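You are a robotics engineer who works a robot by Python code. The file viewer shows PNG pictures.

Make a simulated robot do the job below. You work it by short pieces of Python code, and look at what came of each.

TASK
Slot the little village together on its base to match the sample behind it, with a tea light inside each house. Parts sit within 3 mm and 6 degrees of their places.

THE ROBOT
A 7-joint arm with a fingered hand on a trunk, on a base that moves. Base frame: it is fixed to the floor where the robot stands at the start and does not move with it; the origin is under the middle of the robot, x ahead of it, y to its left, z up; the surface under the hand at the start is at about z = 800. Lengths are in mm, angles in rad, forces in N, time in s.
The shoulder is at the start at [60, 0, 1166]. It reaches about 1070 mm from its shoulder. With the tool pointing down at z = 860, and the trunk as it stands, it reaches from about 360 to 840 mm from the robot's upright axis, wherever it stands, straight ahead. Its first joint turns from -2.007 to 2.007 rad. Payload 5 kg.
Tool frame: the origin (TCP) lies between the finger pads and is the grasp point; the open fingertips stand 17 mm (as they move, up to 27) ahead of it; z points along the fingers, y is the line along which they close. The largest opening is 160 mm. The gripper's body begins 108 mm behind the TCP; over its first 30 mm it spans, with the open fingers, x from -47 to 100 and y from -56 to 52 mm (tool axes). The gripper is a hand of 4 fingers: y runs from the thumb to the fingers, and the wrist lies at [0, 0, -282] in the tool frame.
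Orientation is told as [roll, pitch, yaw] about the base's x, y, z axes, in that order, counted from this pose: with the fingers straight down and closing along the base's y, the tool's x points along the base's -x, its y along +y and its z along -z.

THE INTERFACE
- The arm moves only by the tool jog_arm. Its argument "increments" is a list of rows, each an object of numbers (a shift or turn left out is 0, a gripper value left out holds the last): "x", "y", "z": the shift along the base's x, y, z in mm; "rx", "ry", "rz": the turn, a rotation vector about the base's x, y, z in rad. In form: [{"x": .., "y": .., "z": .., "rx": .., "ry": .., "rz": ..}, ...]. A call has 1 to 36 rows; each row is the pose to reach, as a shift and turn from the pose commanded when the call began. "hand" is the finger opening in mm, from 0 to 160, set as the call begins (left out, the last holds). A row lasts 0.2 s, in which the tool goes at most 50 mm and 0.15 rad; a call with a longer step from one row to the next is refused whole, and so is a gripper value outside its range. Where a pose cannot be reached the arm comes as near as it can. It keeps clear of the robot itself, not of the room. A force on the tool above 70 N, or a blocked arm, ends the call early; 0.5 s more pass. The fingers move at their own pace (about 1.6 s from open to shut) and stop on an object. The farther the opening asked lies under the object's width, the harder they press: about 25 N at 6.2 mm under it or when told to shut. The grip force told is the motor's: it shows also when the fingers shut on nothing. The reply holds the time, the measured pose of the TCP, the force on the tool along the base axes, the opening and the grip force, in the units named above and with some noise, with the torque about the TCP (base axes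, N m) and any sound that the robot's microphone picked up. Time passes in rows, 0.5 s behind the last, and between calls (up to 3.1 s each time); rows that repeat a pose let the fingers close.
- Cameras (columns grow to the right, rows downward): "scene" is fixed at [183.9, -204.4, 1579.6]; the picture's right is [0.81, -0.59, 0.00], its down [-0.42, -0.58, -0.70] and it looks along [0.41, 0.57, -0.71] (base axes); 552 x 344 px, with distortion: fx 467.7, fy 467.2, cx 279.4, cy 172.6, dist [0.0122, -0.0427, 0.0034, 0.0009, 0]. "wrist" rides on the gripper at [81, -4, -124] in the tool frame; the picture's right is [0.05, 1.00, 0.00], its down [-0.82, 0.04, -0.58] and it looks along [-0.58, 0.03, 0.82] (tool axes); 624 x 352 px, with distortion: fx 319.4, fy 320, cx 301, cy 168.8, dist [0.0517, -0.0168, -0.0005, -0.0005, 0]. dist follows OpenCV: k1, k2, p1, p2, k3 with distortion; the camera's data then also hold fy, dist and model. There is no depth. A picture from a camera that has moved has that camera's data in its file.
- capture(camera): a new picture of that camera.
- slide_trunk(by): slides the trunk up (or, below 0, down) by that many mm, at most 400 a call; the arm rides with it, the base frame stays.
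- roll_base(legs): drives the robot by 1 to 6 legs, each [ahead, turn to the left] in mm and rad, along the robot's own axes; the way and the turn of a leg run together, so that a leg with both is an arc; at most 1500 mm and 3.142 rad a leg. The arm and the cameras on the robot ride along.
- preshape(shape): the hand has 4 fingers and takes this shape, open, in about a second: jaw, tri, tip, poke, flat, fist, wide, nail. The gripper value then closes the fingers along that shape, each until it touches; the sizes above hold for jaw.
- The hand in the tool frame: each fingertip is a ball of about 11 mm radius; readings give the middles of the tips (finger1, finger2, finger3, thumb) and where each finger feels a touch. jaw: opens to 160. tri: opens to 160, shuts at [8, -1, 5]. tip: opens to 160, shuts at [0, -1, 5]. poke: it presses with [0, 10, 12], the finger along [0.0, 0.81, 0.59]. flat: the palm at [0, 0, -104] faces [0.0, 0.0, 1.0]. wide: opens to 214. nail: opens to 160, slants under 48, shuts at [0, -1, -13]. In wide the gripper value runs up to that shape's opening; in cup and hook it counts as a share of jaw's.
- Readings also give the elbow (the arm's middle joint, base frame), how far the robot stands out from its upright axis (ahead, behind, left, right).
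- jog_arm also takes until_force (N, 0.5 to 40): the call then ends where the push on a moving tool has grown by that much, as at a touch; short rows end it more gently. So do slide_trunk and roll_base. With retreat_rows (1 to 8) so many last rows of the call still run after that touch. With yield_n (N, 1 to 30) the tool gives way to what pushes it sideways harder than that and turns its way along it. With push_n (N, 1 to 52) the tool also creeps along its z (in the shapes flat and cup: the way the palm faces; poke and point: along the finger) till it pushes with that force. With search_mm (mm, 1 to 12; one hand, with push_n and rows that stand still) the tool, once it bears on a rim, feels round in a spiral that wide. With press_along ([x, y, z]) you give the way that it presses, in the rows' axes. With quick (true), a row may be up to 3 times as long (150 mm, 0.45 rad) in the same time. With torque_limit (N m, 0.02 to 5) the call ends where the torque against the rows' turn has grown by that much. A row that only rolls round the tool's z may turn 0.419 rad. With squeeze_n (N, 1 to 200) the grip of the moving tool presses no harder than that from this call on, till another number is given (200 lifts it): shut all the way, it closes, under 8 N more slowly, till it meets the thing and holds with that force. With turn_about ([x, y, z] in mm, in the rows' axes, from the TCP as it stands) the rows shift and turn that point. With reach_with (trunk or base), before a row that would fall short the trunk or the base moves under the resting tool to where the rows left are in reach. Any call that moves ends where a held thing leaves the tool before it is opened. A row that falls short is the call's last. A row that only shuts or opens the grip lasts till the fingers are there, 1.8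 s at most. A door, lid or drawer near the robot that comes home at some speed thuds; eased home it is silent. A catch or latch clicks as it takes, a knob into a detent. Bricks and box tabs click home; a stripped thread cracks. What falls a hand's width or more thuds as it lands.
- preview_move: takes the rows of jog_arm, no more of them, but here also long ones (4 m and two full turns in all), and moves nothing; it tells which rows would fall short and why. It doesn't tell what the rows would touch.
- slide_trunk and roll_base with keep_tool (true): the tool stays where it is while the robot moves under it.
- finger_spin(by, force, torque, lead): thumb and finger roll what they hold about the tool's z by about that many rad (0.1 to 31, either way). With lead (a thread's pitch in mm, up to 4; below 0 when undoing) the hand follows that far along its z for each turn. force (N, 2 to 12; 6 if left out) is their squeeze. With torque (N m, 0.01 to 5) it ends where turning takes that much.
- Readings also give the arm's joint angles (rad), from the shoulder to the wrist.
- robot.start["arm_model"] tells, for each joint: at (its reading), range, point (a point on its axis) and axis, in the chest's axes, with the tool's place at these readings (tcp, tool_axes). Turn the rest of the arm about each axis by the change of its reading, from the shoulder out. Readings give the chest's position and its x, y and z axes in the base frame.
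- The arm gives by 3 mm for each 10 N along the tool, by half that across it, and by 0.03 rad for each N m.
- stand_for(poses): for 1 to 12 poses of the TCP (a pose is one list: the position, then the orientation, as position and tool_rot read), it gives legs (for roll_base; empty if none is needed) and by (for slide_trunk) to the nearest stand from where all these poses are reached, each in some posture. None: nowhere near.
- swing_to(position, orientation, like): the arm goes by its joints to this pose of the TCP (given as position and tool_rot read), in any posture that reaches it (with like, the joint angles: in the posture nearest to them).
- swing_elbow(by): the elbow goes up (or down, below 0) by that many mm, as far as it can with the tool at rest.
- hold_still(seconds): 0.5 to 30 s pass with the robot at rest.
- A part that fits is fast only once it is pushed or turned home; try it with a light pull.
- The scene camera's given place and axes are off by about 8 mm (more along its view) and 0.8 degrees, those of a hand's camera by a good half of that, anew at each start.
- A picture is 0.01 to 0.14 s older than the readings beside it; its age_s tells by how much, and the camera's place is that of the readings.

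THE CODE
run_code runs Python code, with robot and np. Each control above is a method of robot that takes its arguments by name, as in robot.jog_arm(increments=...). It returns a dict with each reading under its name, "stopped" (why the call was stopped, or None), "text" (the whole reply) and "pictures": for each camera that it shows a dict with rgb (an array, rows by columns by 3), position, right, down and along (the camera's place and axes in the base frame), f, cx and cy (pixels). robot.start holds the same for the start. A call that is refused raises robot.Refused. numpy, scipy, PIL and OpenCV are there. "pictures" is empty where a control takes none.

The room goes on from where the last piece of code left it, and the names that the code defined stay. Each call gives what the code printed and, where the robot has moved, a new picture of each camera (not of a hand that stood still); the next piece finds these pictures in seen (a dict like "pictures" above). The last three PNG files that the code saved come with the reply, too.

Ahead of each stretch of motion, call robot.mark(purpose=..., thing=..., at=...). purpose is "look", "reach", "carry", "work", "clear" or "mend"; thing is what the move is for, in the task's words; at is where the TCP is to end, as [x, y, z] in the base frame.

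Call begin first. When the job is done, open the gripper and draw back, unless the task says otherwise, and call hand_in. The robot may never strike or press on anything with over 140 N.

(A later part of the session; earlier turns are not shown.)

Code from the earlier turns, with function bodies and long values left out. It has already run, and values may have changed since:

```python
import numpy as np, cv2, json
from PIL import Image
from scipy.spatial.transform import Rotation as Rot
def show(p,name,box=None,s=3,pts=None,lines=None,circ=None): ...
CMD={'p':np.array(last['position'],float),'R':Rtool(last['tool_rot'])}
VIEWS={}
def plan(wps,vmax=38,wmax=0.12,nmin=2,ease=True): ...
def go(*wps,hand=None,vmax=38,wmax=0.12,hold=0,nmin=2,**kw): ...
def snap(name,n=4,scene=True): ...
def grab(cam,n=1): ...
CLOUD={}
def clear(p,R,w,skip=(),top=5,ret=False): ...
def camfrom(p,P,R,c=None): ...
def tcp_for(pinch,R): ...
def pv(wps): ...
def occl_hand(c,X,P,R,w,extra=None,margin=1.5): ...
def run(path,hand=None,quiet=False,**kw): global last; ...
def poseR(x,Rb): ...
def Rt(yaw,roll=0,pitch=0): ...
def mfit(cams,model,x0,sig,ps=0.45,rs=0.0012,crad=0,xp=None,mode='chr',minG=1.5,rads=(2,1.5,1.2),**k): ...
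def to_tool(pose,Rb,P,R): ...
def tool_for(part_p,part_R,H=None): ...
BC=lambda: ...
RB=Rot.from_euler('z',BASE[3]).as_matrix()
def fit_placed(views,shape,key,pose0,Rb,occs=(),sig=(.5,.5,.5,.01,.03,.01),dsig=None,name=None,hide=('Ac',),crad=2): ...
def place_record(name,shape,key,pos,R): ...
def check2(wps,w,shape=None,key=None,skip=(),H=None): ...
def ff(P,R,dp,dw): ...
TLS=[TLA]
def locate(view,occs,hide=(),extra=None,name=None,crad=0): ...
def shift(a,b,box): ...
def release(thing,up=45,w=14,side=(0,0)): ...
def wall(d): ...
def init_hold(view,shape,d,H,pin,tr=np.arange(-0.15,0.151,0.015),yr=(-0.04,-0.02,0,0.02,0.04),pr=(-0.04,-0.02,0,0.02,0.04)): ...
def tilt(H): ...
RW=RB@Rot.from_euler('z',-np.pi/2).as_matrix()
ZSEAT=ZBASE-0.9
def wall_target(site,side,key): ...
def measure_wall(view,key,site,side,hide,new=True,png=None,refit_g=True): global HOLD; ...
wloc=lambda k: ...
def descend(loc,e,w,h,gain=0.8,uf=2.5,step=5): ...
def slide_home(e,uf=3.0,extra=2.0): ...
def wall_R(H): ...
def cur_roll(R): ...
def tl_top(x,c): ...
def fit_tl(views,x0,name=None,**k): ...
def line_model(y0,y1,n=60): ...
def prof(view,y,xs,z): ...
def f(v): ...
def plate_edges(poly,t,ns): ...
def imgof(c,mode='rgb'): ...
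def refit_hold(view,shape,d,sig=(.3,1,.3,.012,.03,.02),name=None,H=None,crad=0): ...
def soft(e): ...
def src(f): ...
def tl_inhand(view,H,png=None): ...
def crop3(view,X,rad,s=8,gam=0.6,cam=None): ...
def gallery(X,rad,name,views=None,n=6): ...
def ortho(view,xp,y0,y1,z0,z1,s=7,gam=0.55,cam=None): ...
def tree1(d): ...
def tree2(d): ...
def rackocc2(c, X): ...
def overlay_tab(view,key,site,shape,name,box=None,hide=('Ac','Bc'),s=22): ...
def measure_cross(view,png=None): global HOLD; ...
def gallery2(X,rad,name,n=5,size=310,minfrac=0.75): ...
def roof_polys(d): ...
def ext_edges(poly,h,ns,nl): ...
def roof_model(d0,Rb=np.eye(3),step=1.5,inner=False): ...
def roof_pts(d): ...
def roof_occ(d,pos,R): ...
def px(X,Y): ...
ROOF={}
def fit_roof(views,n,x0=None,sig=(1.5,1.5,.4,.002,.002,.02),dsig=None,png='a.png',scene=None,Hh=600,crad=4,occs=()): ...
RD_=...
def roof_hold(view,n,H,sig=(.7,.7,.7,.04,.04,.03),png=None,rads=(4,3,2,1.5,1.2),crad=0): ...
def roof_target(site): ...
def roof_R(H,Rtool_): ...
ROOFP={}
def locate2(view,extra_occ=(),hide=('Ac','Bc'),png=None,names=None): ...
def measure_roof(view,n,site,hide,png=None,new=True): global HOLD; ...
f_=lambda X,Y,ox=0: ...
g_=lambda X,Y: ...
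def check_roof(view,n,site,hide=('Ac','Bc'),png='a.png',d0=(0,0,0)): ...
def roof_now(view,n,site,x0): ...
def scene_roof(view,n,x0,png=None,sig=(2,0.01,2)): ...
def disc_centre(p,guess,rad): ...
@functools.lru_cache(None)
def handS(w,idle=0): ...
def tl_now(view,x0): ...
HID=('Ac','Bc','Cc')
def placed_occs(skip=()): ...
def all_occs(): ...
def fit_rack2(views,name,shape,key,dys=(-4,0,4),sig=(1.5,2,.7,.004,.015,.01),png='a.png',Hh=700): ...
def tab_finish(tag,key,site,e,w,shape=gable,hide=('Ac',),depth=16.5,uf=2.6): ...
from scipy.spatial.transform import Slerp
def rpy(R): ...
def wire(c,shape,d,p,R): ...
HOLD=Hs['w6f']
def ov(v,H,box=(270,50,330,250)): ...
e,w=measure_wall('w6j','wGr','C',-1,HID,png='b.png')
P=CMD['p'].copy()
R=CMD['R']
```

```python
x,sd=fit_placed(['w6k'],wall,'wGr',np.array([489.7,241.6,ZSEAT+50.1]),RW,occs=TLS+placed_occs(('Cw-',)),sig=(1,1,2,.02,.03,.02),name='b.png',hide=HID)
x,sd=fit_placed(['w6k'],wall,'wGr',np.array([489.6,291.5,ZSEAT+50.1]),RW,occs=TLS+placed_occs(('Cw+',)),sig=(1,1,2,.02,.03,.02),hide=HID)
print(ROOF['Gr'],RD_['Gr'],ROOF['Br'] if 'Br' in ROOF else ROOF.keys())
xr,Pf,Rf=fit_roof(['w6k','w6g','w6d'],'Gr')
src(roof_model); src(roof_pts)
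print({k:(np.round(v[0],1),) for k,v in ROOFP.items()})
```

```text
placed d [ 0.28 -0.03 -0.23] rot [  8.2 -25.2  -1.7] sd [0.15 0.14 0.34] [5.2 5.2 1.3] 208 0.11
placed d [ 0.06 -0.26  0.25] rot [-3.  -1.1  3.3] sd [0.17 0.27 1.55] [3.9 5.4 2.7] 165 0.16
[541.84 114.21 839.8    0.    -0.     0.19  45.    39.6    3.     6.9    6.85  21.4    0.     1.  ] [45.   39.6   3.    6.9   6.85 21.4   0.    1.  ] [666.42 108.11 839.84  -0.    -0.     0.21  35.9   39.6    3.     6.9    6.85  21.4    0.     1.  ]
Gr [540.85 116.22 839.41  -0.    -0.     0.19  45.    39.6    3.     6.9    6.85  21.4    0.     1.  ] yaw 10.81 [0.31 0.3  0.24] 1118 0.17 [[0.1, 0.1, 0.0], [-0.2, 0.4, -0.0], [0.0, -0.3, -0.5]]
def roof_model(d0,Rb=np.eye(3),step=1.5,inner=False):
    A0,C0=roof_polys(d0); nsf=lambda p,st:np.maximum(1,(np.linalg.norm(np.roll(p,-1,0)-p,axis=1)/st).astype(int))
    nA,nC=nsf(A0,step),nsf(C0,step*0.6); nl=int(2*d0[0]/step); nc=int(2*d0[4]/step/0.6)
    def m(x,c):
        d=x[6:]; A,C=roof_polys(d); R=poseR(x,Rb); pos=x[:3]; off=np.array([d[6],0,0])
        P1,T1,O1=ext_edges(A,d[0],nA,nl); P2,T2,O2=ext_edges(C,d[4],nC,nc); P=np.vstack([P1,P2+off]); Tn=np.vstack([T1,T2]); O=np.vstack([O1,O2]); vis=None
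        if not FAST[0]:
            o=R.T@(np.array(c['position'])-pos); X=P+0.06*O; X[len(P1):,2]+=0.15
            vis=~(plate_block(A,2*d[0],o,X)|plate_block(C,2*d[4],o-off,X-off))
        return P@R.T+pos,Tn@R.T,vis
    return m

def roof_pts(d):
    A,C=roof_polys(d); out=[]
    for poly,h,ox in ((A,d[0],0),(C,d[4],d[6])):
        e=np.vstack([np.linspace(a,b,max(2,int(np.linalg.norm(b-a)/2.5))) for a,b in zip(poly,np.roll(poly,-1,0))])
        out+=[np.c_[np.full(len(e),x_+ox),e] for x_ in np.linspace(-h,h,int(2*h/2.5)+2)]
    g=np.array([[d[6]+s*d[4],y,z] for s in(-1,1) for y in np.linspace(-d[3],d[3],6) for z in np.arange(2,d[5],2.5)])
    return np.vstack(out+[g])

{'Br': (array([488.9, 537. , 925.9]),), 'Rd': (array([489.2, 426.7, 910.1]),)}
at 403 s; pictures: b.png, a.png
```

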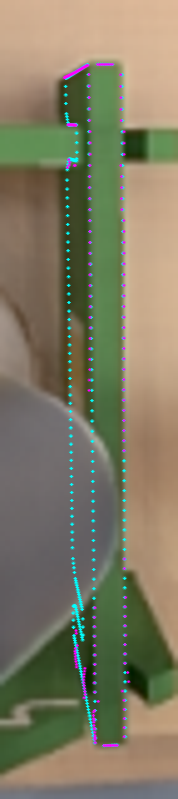

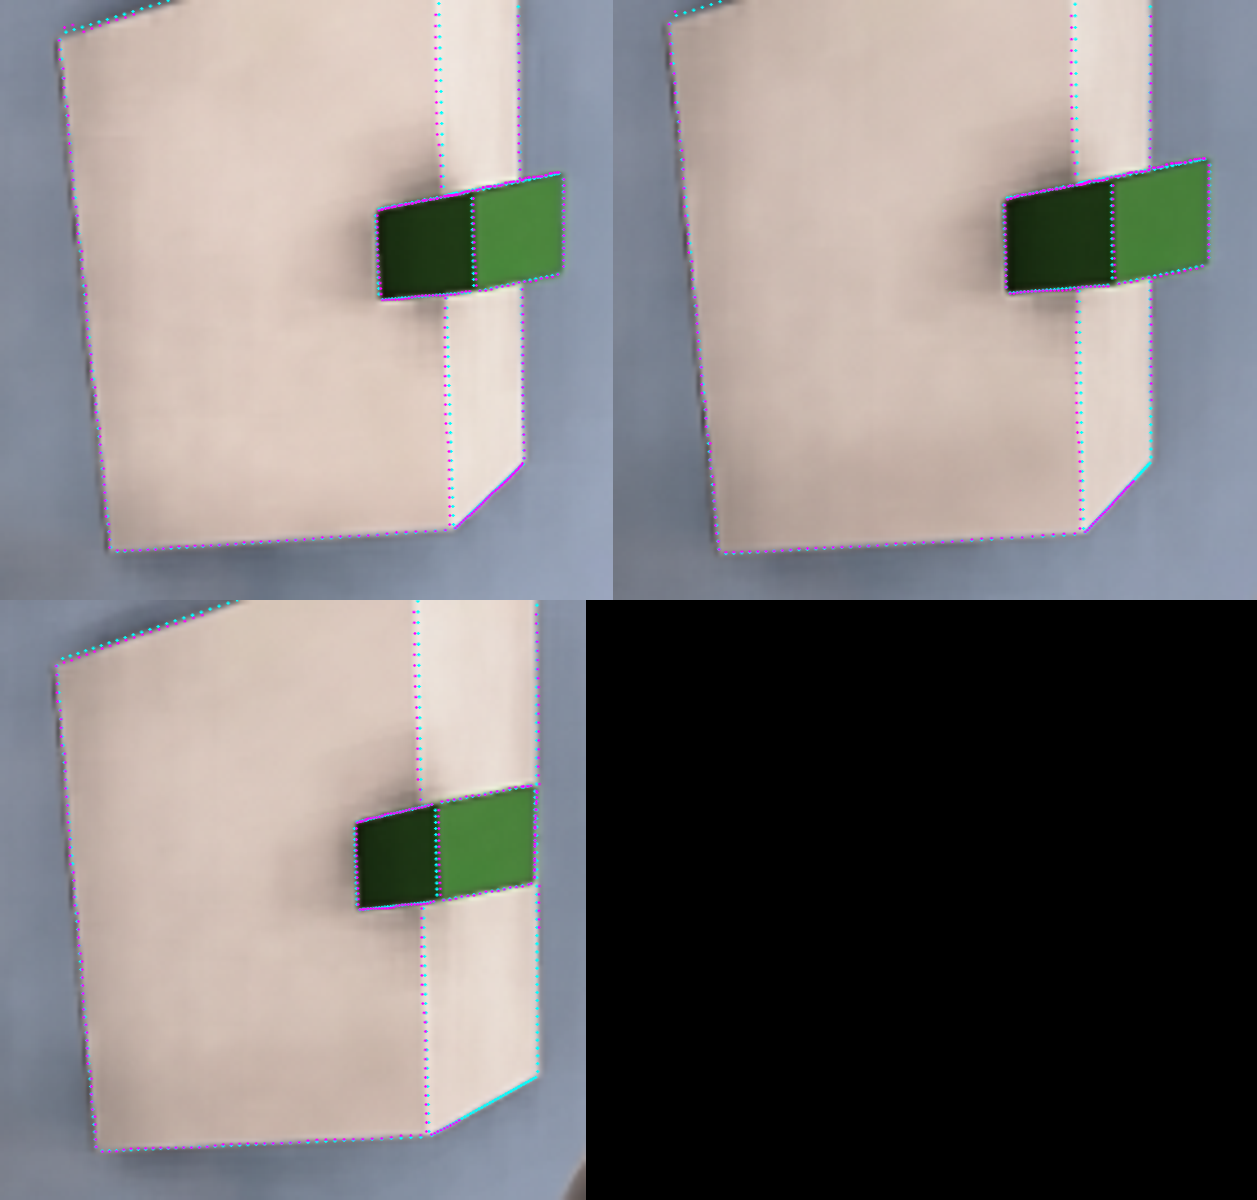

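```python
ROOF['Gr']=xr
R=Rt(-180+np.degrees(xr[5]),3); PIN=xr[:3]+[0,0,13]; Pg=tcp_for(PIN,R); print(Pg)
P=CMD['p'].copy(); sl=Slerp([0,1],Rot.from_matrix([CMD['R'],R]))
wps=[(np.array([505,200,935]),sl(0.35).as_matrix()),(Pg+[-3,8,62],sl(0.93).as_matrix()),(Pg+[0,0,34],R)]
check2(wps,26); pv(plan(wps+[(Pg,R)]))
print(clear(Pg,R,26,top=4))
# look ahead: the placing pose
Hg=dict(p=R.T@(xr[:3]-Pg),R=R.T@poseR(xr,np.eye(3)))
Pp,Rp=tool_for(roof_target('C'),roof_R(Hg,Rt(-180)),Hg); print(Pp,roof_target('C'))
pv(plan(wps+[(Pg,R),(Pg+[0,0,85],R),(Pp+[0,-10,40],Rp),(Pp,Rp)]))
for w_ in (12,24): print(clear(Pp,Rp,w_,top=4))
```

```text
[540.8  116.48 857.4 ]
clear: [('C2', (18.2, 'tipT', [490, 238, 927])), ('roofGr', (18.2, 'tipF', [541, 116, 891])), ('C1', (25.5, 'tipT', [490, 238, 927])), ('Cw-', (36.2, 'tipT', [492, 232, 929])), ('Cw+', (40.3, 'tipT', [490, 238, 927]))]
every row is in reach
fingertips at the last pose, as now bent (base frame): [[592.0, 0.0, 879.0], [543.0, 103.0, 853.0], [533.0, -9.0, 877.0], [537.0, 132.0, 853.0]]
[(3.2, 'roofGr', 'tipF'), (36.9, 'table', 'tipT'), (54.0, 'table2', 'idleC'), (61.5, 'frame', 'tipT')]
[489.63 266.71 923.99] [489.6  266.51 905.99]
every row is in reach
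fingertips at the last pose, as now bent (base frame): [[519.0, 143.0, 945.0], [489.0, 253.0, 919.0], [459.0, 145.0, 944.0], [489.0, 283.0, 920.0]]
[(26.7, 'C1', 'tipT'), (27.1, 'C2', 'tipT'), (32.1, 'Cw+', 'tipT'), (36.6, 'Cw-', 'tipF')]
[(29.1, 'C1', 'tipT'), (29.5, 'C2', 'tipT'), (31.7, 'Cw+', 'tipT'), (36.4, 'Cw-', 'tipF')]
at 403 s; pictures: scene, wrist
```

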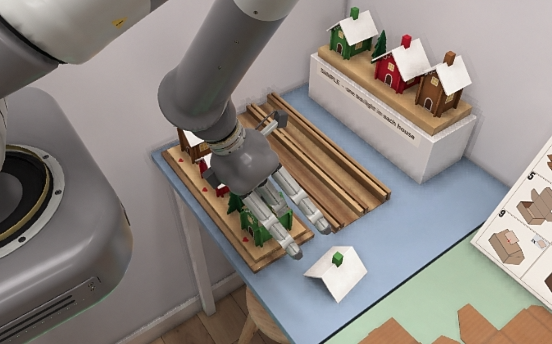

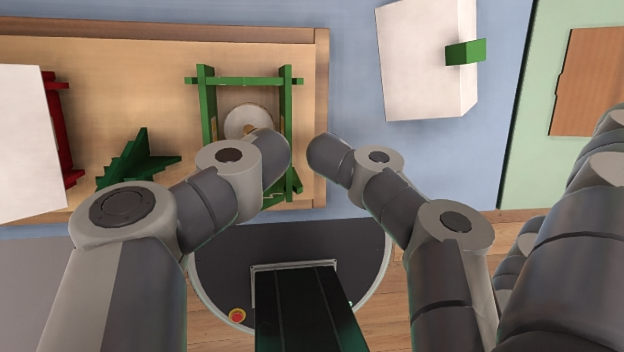

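```python
robot.mark(purpose='reach',thing='green roof',at=Pg.tolist())
r=go(*wps,hand=26)
snap('r3h',6,True)
x,Pf,Rf=fit_roof(['r3h','w6k'],'Gr'); print(Pf,CMD['p'])
```

```text
t 404.7 pos [540.3, 116.0, 892.5] F [0.3, 0.3, -0.8] T [0.02, 0.01, 0.02] w 26.3 g 0.0 | err [-0.5 -0.5  1.1] [ 1.  0. -8.] q [ 0.41  0.98  0.34  2.09  1.89 -0.39 -0.53]
Gr [540.91 115.49 839.57  -0.    -0.     0.19  45.    39.6    3.     6.9    6.85  21.4    0.     1.  ] yaw 10.87 [0.36 0.35 0.26] 862 0.2 [[-0.1, -0.7, 0.3], [0.1, 0.6, -0.1]]
[539.55 117.04 892.08] [540.8  116.48 891.4 ]
at 405 s; pictures: scene, wrist, a.png
```

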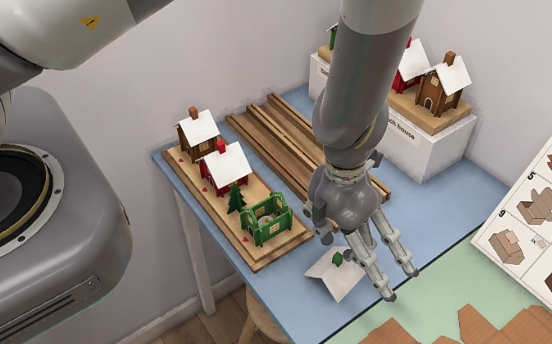

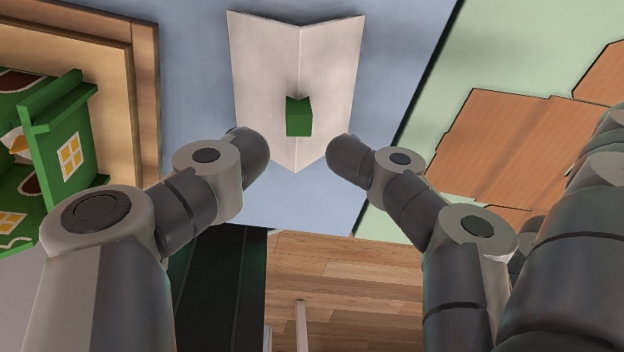

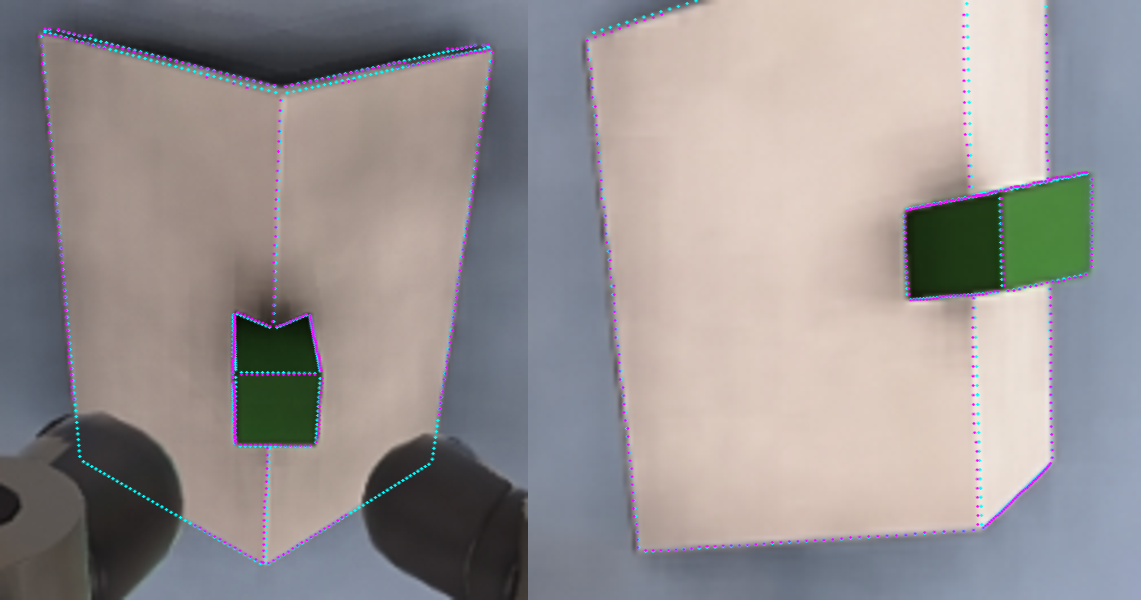

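```python
ROOF['Gr']=x; PIN=x[:3]+[0,0,13]; off=CMD['p']-Pf; off[2]=0.3
r=go((tcp_for(PIN,R)+off,R),hand=26,vmax=20)
snap('r3a',6,True)
x,Pf,Rf=fit_roof(['r3a'],'Gr',sig=(.7,.7,.3,.002,.002,.005))
HOLD=dict(zip('pR',to_tool(x,np.eye(3),Pf,Rf))); print('pinch point in tool',HOLD['p']+HOLD['R']@[0,0,13]); print(r['fingertips'])
```

```text
t 405.8 pos [541.7, 116.2, 858.9] F [-0.9, 0.1, 0.3] T [0.0, -0.03, 0.01] w 26.3 g 0.0 | err [-0.4  1.   1. ] [ 1.  0. -6.] q [ 0.36  1.06  0.28  2.04  1.79 -0.34 -0.46]
Gr [541.22 115.62 839.58  -0.    -0.     0.19  45.    39.6    3.     6.9    6.85  21.4    0.     1.  ] yaw 10.98 [0.39 0.4  0.25] 489 0.19 [[0.1, 0.1, 0.0]]
pinch point in tool [-0.   -0.04  6.35]
[[30.1, 125.6, -15.1], [0.1, 22.8, 5.8], [-30.2, 123.5, -13.1], [0.1, -25.5, 4.1]]
at 406 s; pictures: scene, wrist, a.png
```

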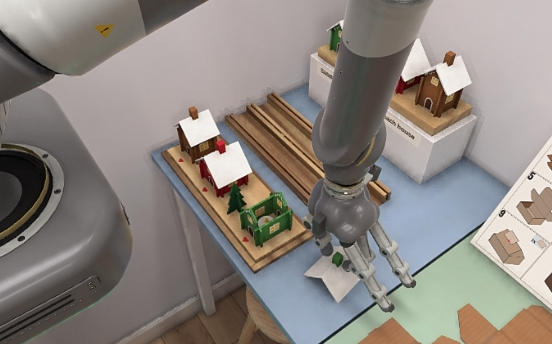

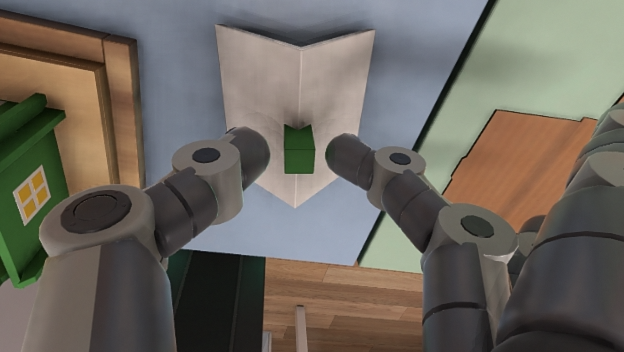

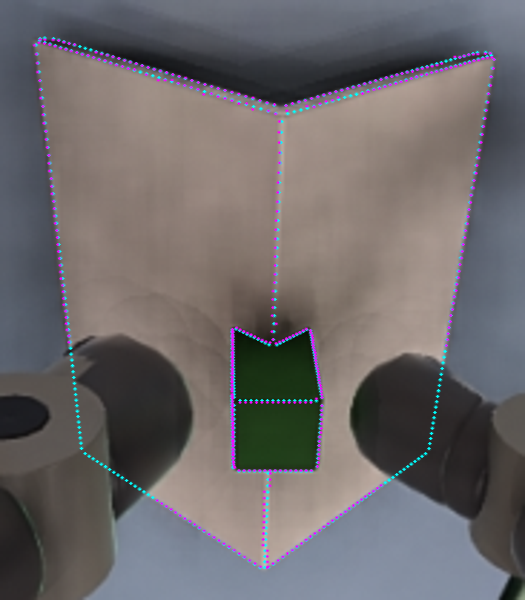

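```python
r=go((CMD['p'],None),hand=0,squeeze_n=12,nmin=2); print(r['fingertips'])
snap('r3b',6,True); HOLD=roof_hold('r3b','Gr',HOLD,png='a.png')
CLOUD.pop('roofGr',None)
Pp,Rp=tool_for(roof_target('C')+[0,0,10],roof_R(HOLD,Rt(-180))); Pp,Rp=ff(Pp,Rp,(0.5,-0.6,0.3),(2,3,-6))
P=CMD['p'].copy(); R=CMD['R']; sl=Slerp([0,1],Rot.from_matrix([R,Rp]))
wps=[(P+[0,0,25],R),(np.array([534,135,950]),sl(0.2).as_matrix()),(np.array([510,200,978]),sl(0.7).as_matrix()),(Pp+[1,-4,38],Rp),(Pp,Rp)]
print(Pp); check2(wps,11,roof_pts(RD_['Gr'])[::2]); pv(plan(wps))
```

```text
t 407.7 pos [541.6, 115.9, 859.0] F [-0.8, 0.4, 0.1] T [0.01, -0.01, -0.02] w 11.2 g 12.0 | err [-0.5  0.7  1.1] [ -1.   1. -10.] q [ 0.36  1.06  0.28  2.04  1.78 -0.34 -0.45]
   > mean force: [0.07, -0.03, 0.09]
   > touch: [-, [0.5, 5.0, 5.7], -, [-0.7, -8.0, 4.2]]
[[29.9, 104.9, 0.0], [0.2, 13.7, 6.1], [-30.5, 107.3, -0.8], [0.4, -18.2, 3.2]]
roof in hand dp [-0.03 -2.11 -0.83] drot [15.  2. -4.] sd [0.05 0.04 0.1 ] 427 0.23
[490.11 264.32 934.93]
clear: [('part:table', (2.7, [542, 115, 861])), ('part:C1', (6.2, [490, 264, 935])), ('part:C2', (6.9, [490, 264, 935])), ('part:Cw+', (11.8, [490, 264, 935])), ('part:Cw-', (12.8, [490, 264, 935]))]
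every row is in reach
fingertips at the last pose, as now bent (base frame): [[519.0, 160.0, 942.0], [489.0, 251.0, 930.0], [459.0, 158.0, 943.0], [490.0, 283.0, 931.0]]
at 408 s; pictures: scene, wrist, a.png
```

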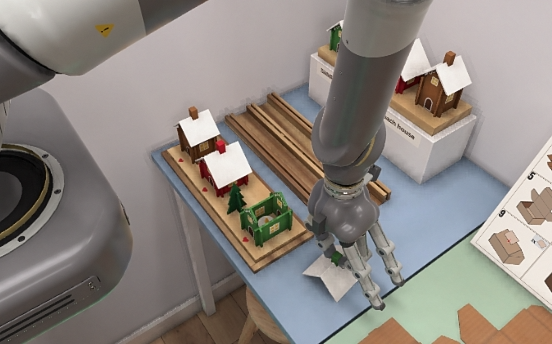

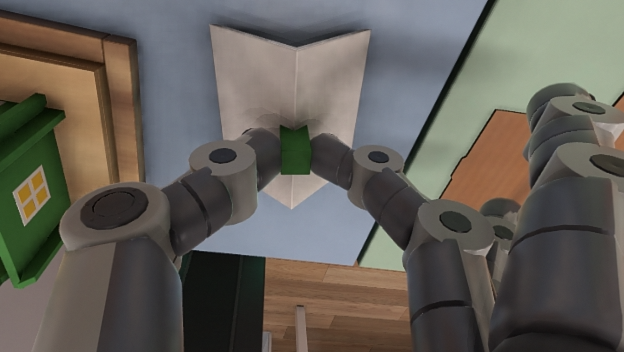

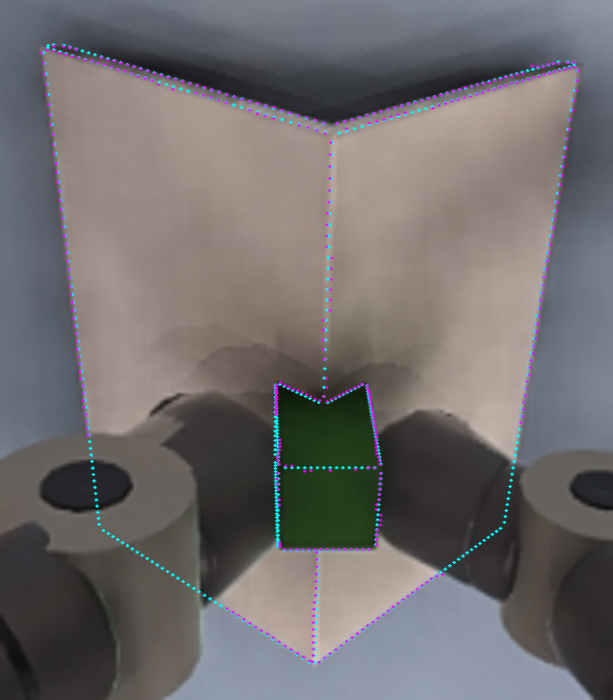

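```python
robot.mark(purpose='carry',thing='green roof',at=(Pp-[0,0,10]).tolist())
wps[-1]=(Pp+[0,0,5],Rp)
r=go(*wps,vmax=32)
e,w=measure_roof('r3c','Gr','C',HID,png='b.png')
_=roof_hold('r3c','Gr',HOLD,png='a.png')
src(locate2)
```

```text
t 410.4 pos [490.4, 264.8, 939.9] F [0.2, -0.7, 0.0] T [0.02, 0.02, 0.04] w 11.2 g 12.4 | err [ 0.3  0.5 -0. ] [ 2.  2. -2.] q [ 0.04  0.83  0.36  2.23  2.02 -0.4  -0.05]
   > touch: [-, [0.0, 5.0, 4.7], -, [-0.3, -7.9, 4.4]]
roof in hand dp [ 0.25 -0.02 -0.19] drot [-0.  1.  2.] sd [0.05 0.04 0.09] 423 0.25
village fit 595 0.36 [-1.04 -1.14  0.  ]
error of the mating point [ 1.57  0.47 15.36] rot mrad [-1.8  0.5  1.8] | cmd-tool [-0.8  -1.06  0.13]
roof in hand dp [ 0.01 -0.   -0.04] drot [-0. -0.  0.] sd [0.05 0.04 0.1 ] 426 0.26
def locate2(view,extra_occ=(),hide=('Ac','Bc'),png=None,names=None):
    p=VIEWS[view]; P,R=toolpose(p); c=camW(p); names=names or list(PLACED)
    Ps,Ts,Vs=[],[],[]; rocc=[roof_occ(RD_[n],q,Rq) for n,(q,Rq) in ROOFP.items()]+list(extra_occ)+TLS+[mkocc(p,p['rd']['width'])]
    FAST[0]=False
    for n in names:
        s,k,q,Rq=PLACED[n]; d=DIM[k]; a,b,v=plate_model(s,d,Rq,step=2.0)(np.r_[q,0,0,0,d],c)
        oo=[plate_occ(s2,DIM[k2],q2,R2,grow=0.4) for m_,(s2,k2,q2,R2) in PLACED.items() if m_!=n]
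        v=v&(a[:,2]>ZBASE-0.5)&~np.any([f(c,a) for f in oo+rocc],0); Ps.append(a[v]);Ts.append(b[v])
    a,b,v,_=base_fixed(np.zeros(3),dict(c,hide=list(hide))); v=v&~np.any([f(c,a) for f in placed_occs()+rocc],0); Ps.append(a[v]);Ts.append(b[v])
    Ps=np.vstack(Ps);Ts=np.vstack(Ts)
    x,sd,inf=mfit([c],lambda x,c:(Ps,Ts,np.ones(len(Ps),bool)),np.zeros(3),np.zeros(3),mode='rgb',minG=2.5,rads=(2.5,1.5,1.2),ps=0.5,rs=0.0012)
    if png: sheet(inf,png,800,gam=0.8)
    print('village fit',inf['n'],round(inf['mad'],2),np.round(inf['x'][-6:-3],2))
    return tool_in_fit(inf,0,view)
at 410 s; pictures: scene, wrist, b.png, a.png
```

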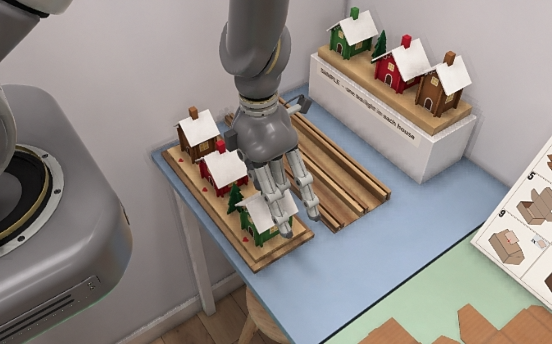

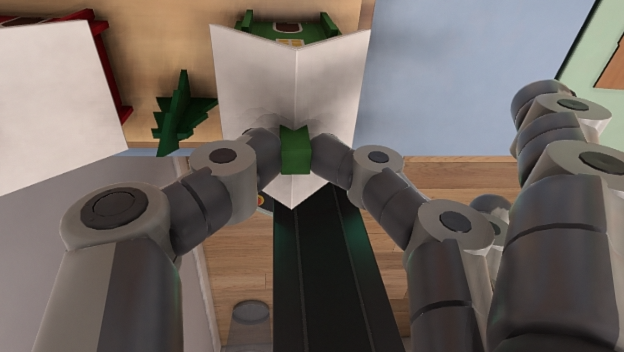

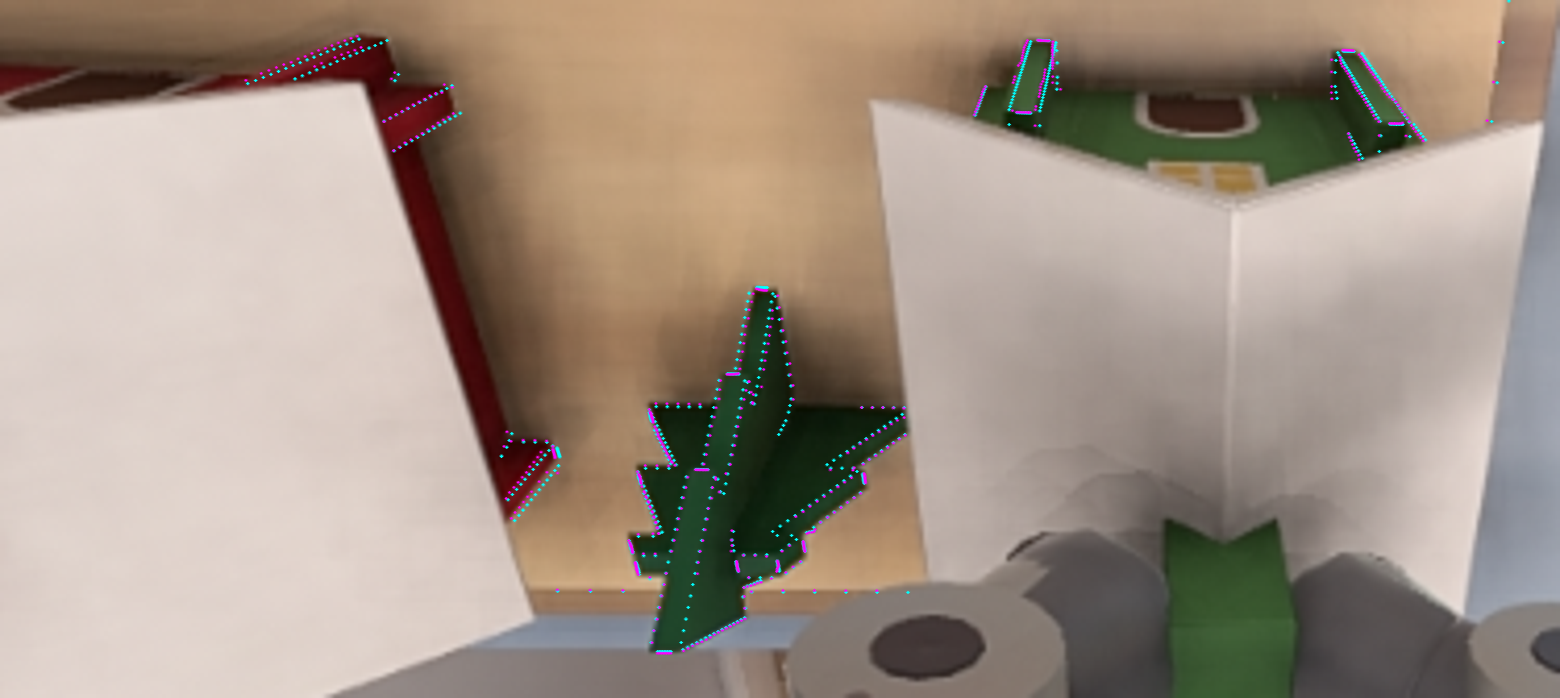

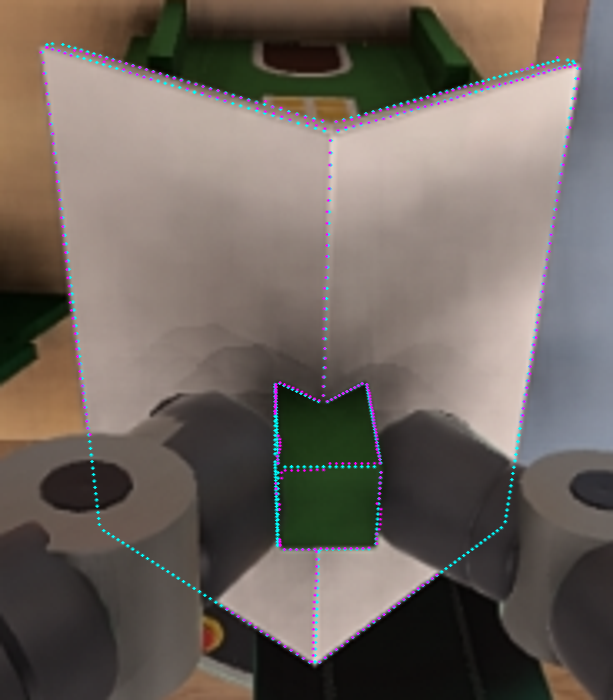

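```python
P=CMD['p'].copy(); R=CMD['R']; dxy=-e[:2]*0.82
zs=[3,6,8.5,10.5,12,13.3,14.4,15.4,16.3,17.2]
r=run([(np.r_[P[:2]+dxy*min(1,(i+1)/2),P[2]-z],R) for i,z in enumerate(zs)],until_force=2.2)
print('left',e[2]-(P[2]-CMD['p'][2]))
e,w=measure_roof('r3d','Gr','C',HID,png='b.png')
```

```text
t 412.8 pos [489.6, 264.4, 925.7] F [-0.5, -0.4, 1.4] T [0.01, 0.0, -0.01] w 11.2 g 12.1 | err [0.8 0.5 0. ] [-0.  4. -2.] q [ 0.    0.86  0.32  2.22  1.96 -0.37 -0.  ]
   > touch: [-, [0.3, 4.4, 5.0], -, [-0.1, -8.0, 3.8]]
   > stopped in row 10: the force on the tool changed by as much as was asked; the commanded pose now lies on the row's line, as far along as the tool got
left 1.1228744427171478
roof in hand dp [ 0.02  0.09 -0.15] drot [-1. -1.  0.] sd [0.05 0.04 0.09] 420 0.24
village fit 578 0.35 [-0.96 -1.33  0.35]
error of the mating point [-0.13  1.09  0.77] rot mrad [-3.3 -0.8  4.7] | cmd-tool [-0.37 -2.15  0.63]
at 413 s; pictures: scene, wrist, b.png
```

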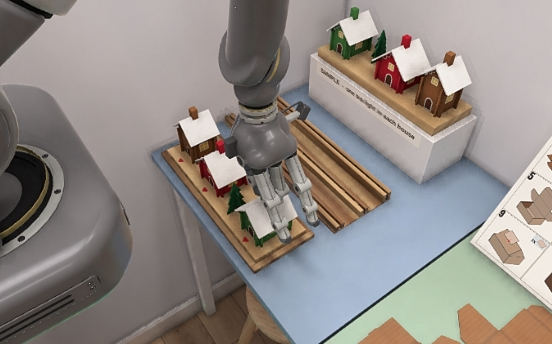

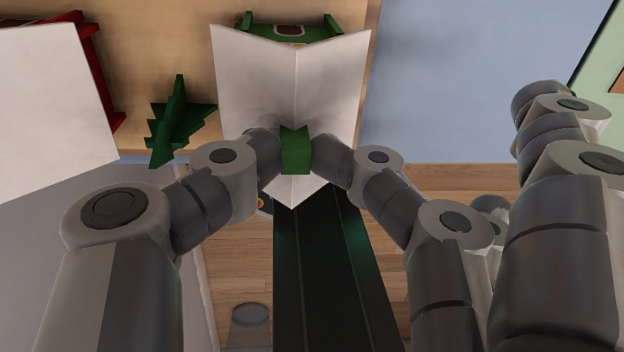

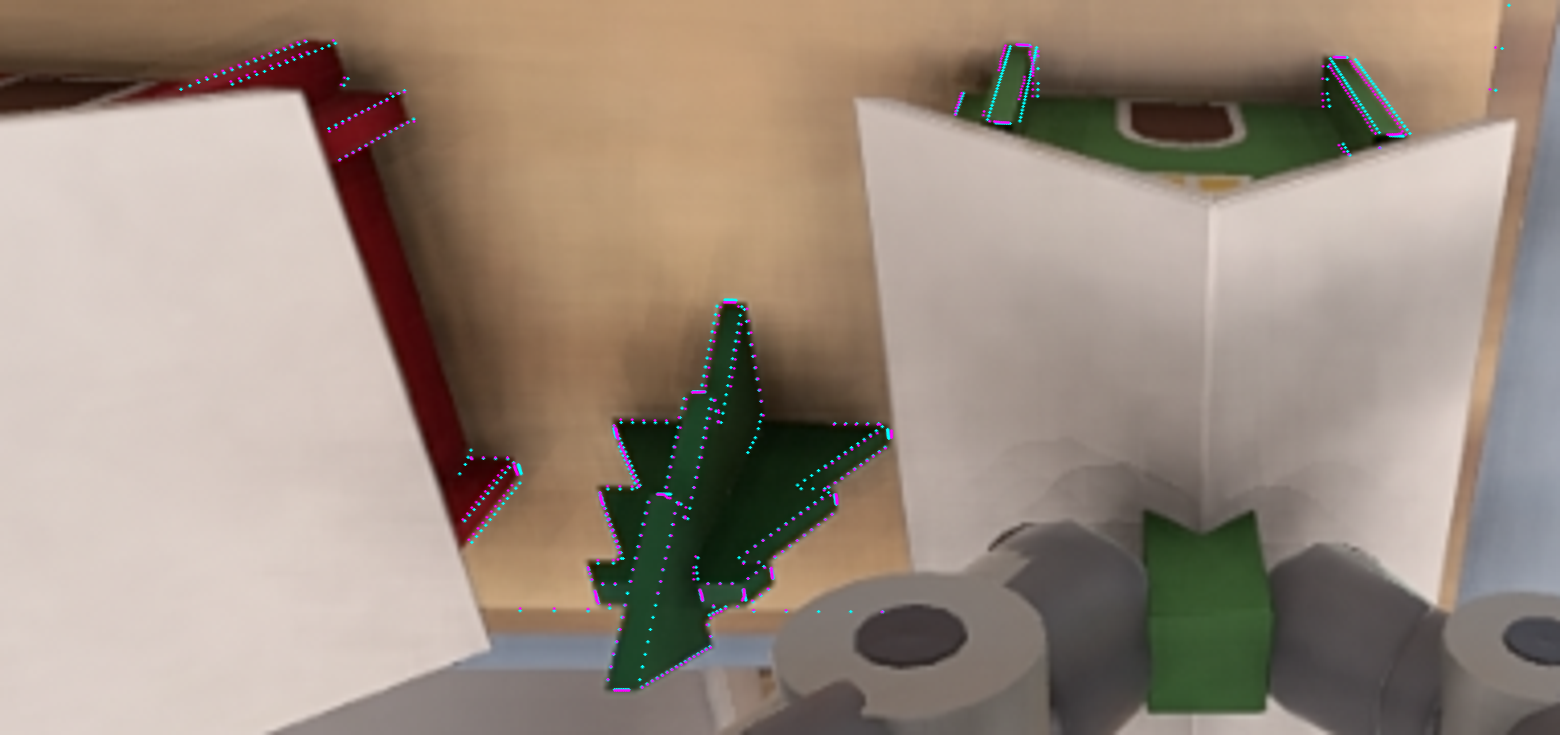

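```python
r=release('green roof',45,24)
snap('r3e',6,True)
x,Pf,Rf=check_roof('r3e','Gr','C',hide=HID)
```

```text
t 415.5 pos [488.1, 264.5, 971.1] F [0.1, -0.6, -0.2] T [0.0, 0.04, -0.03] w 25.4 g 0.0 | err [-0.7  0.6  0.4] [ 2.  4. -2.] q [ 0.11  0.76  0.44  2.27  2.12 -0.46 -0.13]
village fit 483 0.24 [-1.16 -1.41  0.44]
roof off its place [0.9  0.87 2.17] deg [-0.04  0.08  0.1 ] 489 0.24
at 415 s; pictures: scene, wrist, a.png
```

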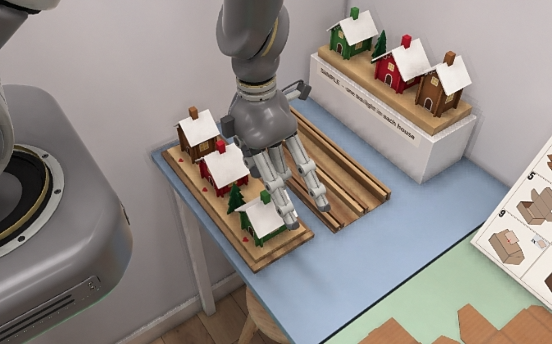

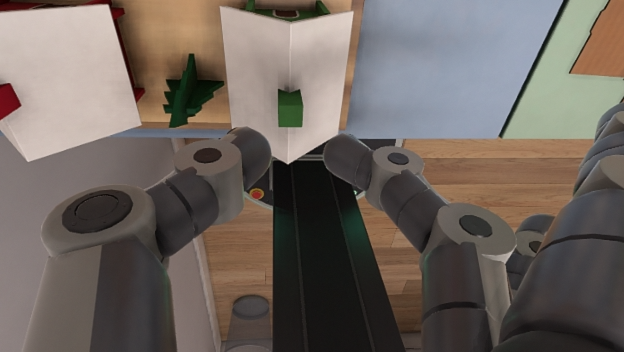

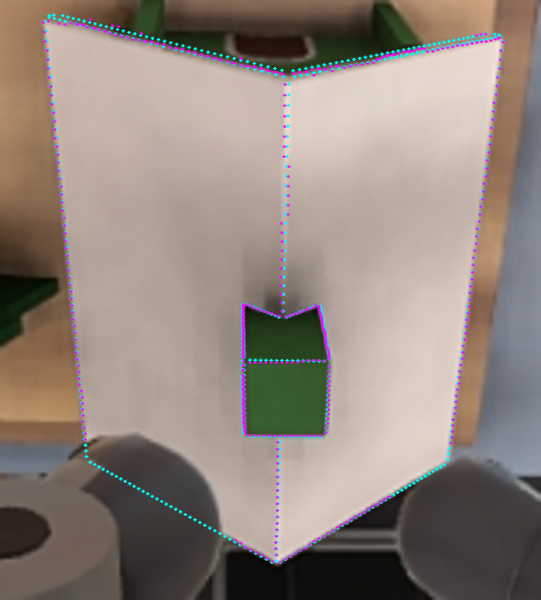

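```python
P=CMD['p'].copy(); R=CMD['R']; Pe=np.array([575,330,1070.])
wps=[(P+[8,5,40],R),(Pe,R)]
check2(wps,60); pv(plan(wps))
robot.mark(purpose='clear',thing='village',at=Pe.tolist())
r=go(*wps,hand=60)
snap('fin',8,True)
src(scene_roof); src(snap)
show(VIEWS['fin'],'a.png',None,2.5)
```

```text
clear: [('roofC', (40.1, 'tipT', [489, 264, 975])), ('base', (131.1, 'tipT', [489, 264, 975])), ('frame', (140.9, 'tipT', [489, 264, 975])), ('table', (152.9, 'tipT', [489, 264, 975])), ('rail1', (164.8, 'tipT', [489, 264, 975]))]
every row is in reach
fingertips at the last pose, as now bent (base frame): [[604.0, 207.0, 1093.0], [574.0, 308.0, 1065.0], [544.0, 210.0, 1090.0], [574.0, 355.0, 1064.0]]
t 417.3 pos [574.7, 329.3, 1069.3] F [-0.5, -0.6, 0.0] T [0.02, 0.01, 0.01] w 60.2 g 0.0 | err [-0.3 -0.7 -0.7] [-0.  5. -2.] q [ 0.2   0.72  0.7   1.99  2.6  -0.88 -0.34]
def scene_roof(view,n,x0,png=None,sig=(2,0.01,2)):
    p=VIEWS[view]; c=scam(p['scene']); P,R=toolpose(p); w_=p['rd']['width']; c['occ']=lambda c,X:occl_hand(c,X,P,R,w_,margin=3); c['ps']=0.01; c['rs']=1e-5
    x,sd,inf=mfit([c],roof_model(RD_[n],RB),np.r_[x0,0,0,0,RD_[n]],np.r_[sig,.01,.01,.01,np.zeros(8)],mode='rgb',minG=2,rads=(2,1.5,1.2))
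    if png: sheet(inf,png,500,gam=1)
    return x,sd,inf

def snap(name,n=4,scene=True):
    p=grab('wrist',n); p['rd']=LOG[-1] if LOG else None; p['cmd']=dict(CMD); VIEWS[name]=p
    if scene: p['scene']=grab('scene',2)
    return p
at 417 s; pictures: scene, wrist, a.png
```

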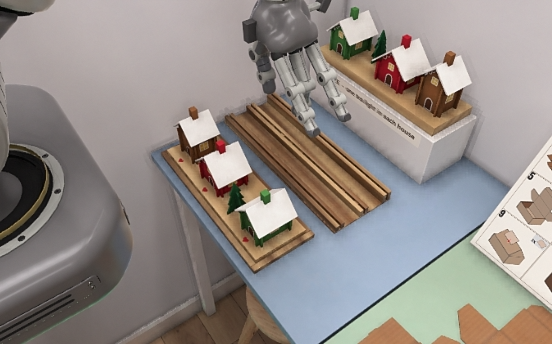

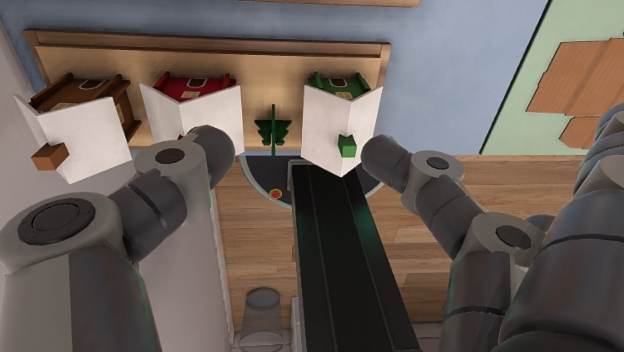

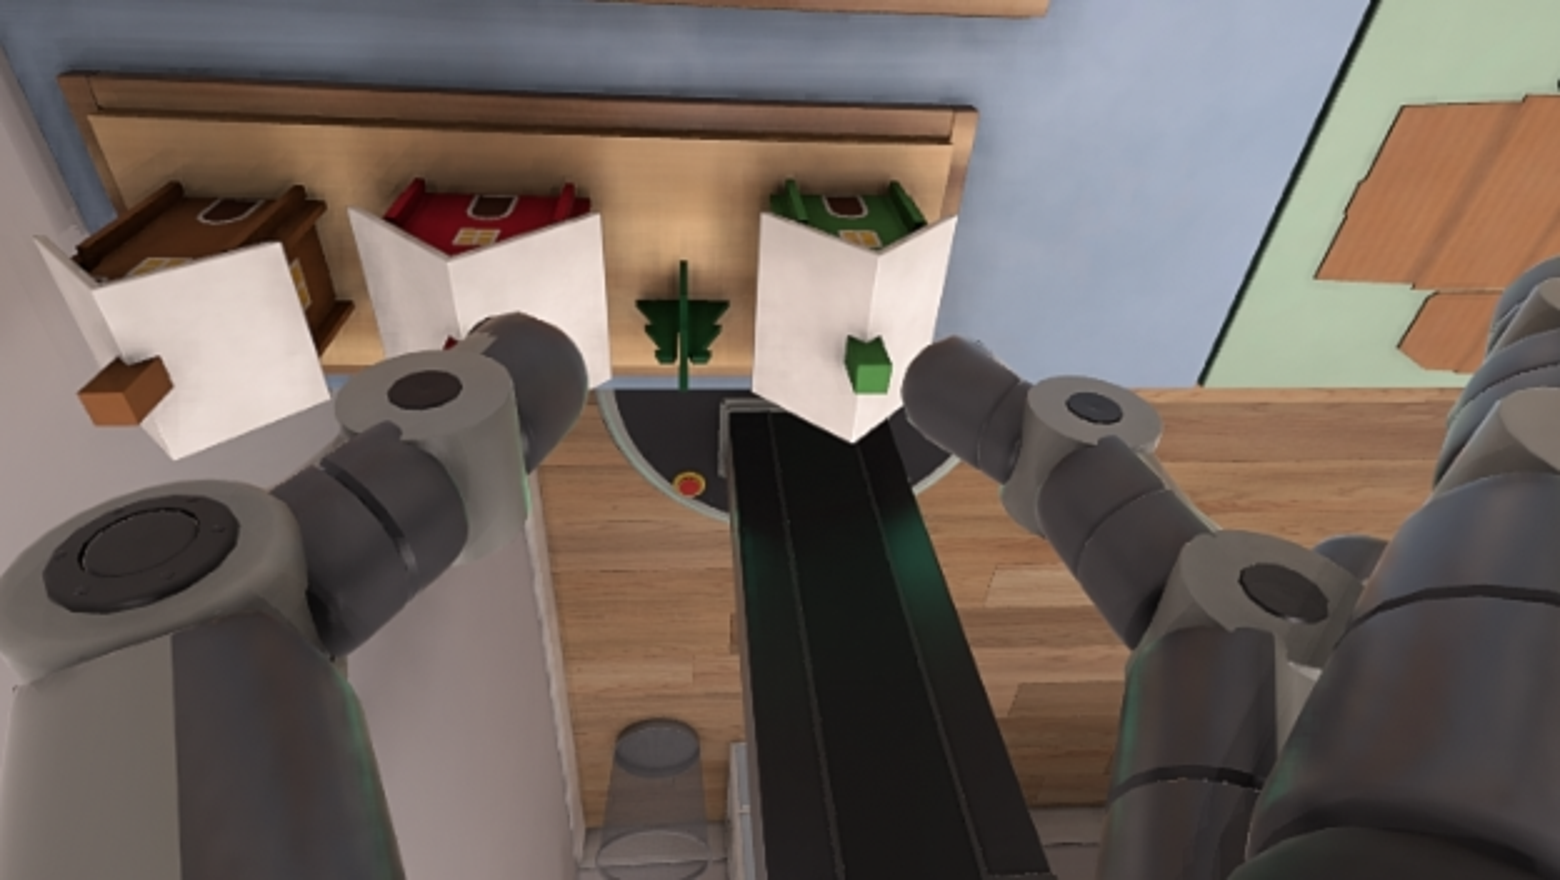

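```python
Pf,Rf=locate2('fin',hide=HID)
ims=[]
for n,site in (('Br','A'),('Rd','B'),('Gr','C')):
    tgt=roof_target(site); c=camfrom(VIEWS['fin'],Pf,Rf); c['occ']=lambda c,X:occl_hand(c,X,Pf,Rf,60,margin=3); c['ps']=0.1; c['rs']=2e-4
    x,sd,inf=mfit([c],roof_model(RD_[n],RB),np.r_[tgt,0,0,0,RD_[n]],np.r_[2,2,2,.05,.05,.05,np.zeros(8)],mode='rgb',minG=2,rads=(3,2,1.5,1.2),crad=3)
    print(n,'wrist',np.round(x[:3]-tgt,2),np.round(np.degrees(x[3:6]),2),inf['n'],round(inf['mad'],2))
    x2,sd,inf=mfit([c],roof_model(RD_[n],RB),np.r_[tgt,0,0,0,RD_[n]],np.r_[2,2,.01,.05,.05,.05,np.zeros(8)],mode='rgb',minG=2,rads=(3,2,1.5,1.2),crad=3)
    print(n,'wrist, seated',np.round(x2[:3]-tgt,2),np.round(np.degrees(x2[3:6]),2),inf['n'],round(inf['mad'],2))
    x,sd,inf=scene_roof('fin',n,tgt); print(n,'scene',np.round(x[:3]-tgt,2),np.round(sd[:3],2),inf['n'],round(inf['mad'],2))
S=grab('scene',8)
a=show(S,None,(155,95,325,280),5); b=show(S,None,(305,0,485,150),5); 
b=np.pad(b,((0,a.shape[0]-b.shape[0]),(0,0),(0,0)))
Image.fromarray(np.hstack([a,b])).save('a.png')
```

```text
village fit 991 0.26 [-0.86 -0.82  0.14]
Br wrist [ 1.54 -2.05  3.16] [ 0.15 -0.19 -0.17] 487 0.15
Br wrist, seated [-0.55  0.29  0.  ] [ 0.13  0.17 -0.1 ] 481 0.19
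Br scene [-0.53 -0.    0.28] [0.16 0.01 0.19] 497 0.22
Rd wrist [ 1.49 -0.17  3.43] [-0.14 -0.01 -0.19] 282 0.13
Rd wrist, seated [-0.03  0.63  0.  ] [ 0.15 -0.   -0.16] 282 0.24
Rd scene [-0.09 -0.    1.98] [0.16 0.01 0.21] 577 0.19
Gr wrist [0.63 1.13 2.12] [-0.21 -0.01  0.24] 465 0.18
Gr wrist, seated [-0.53  0.67  0.  ] [-0.    0.21  0.19] 459 0.23
Gr scene [-0.22 -0.    0.17] [0.14 0.01 0.21] 543 0.21
at 417 s; pictures: a.png
```

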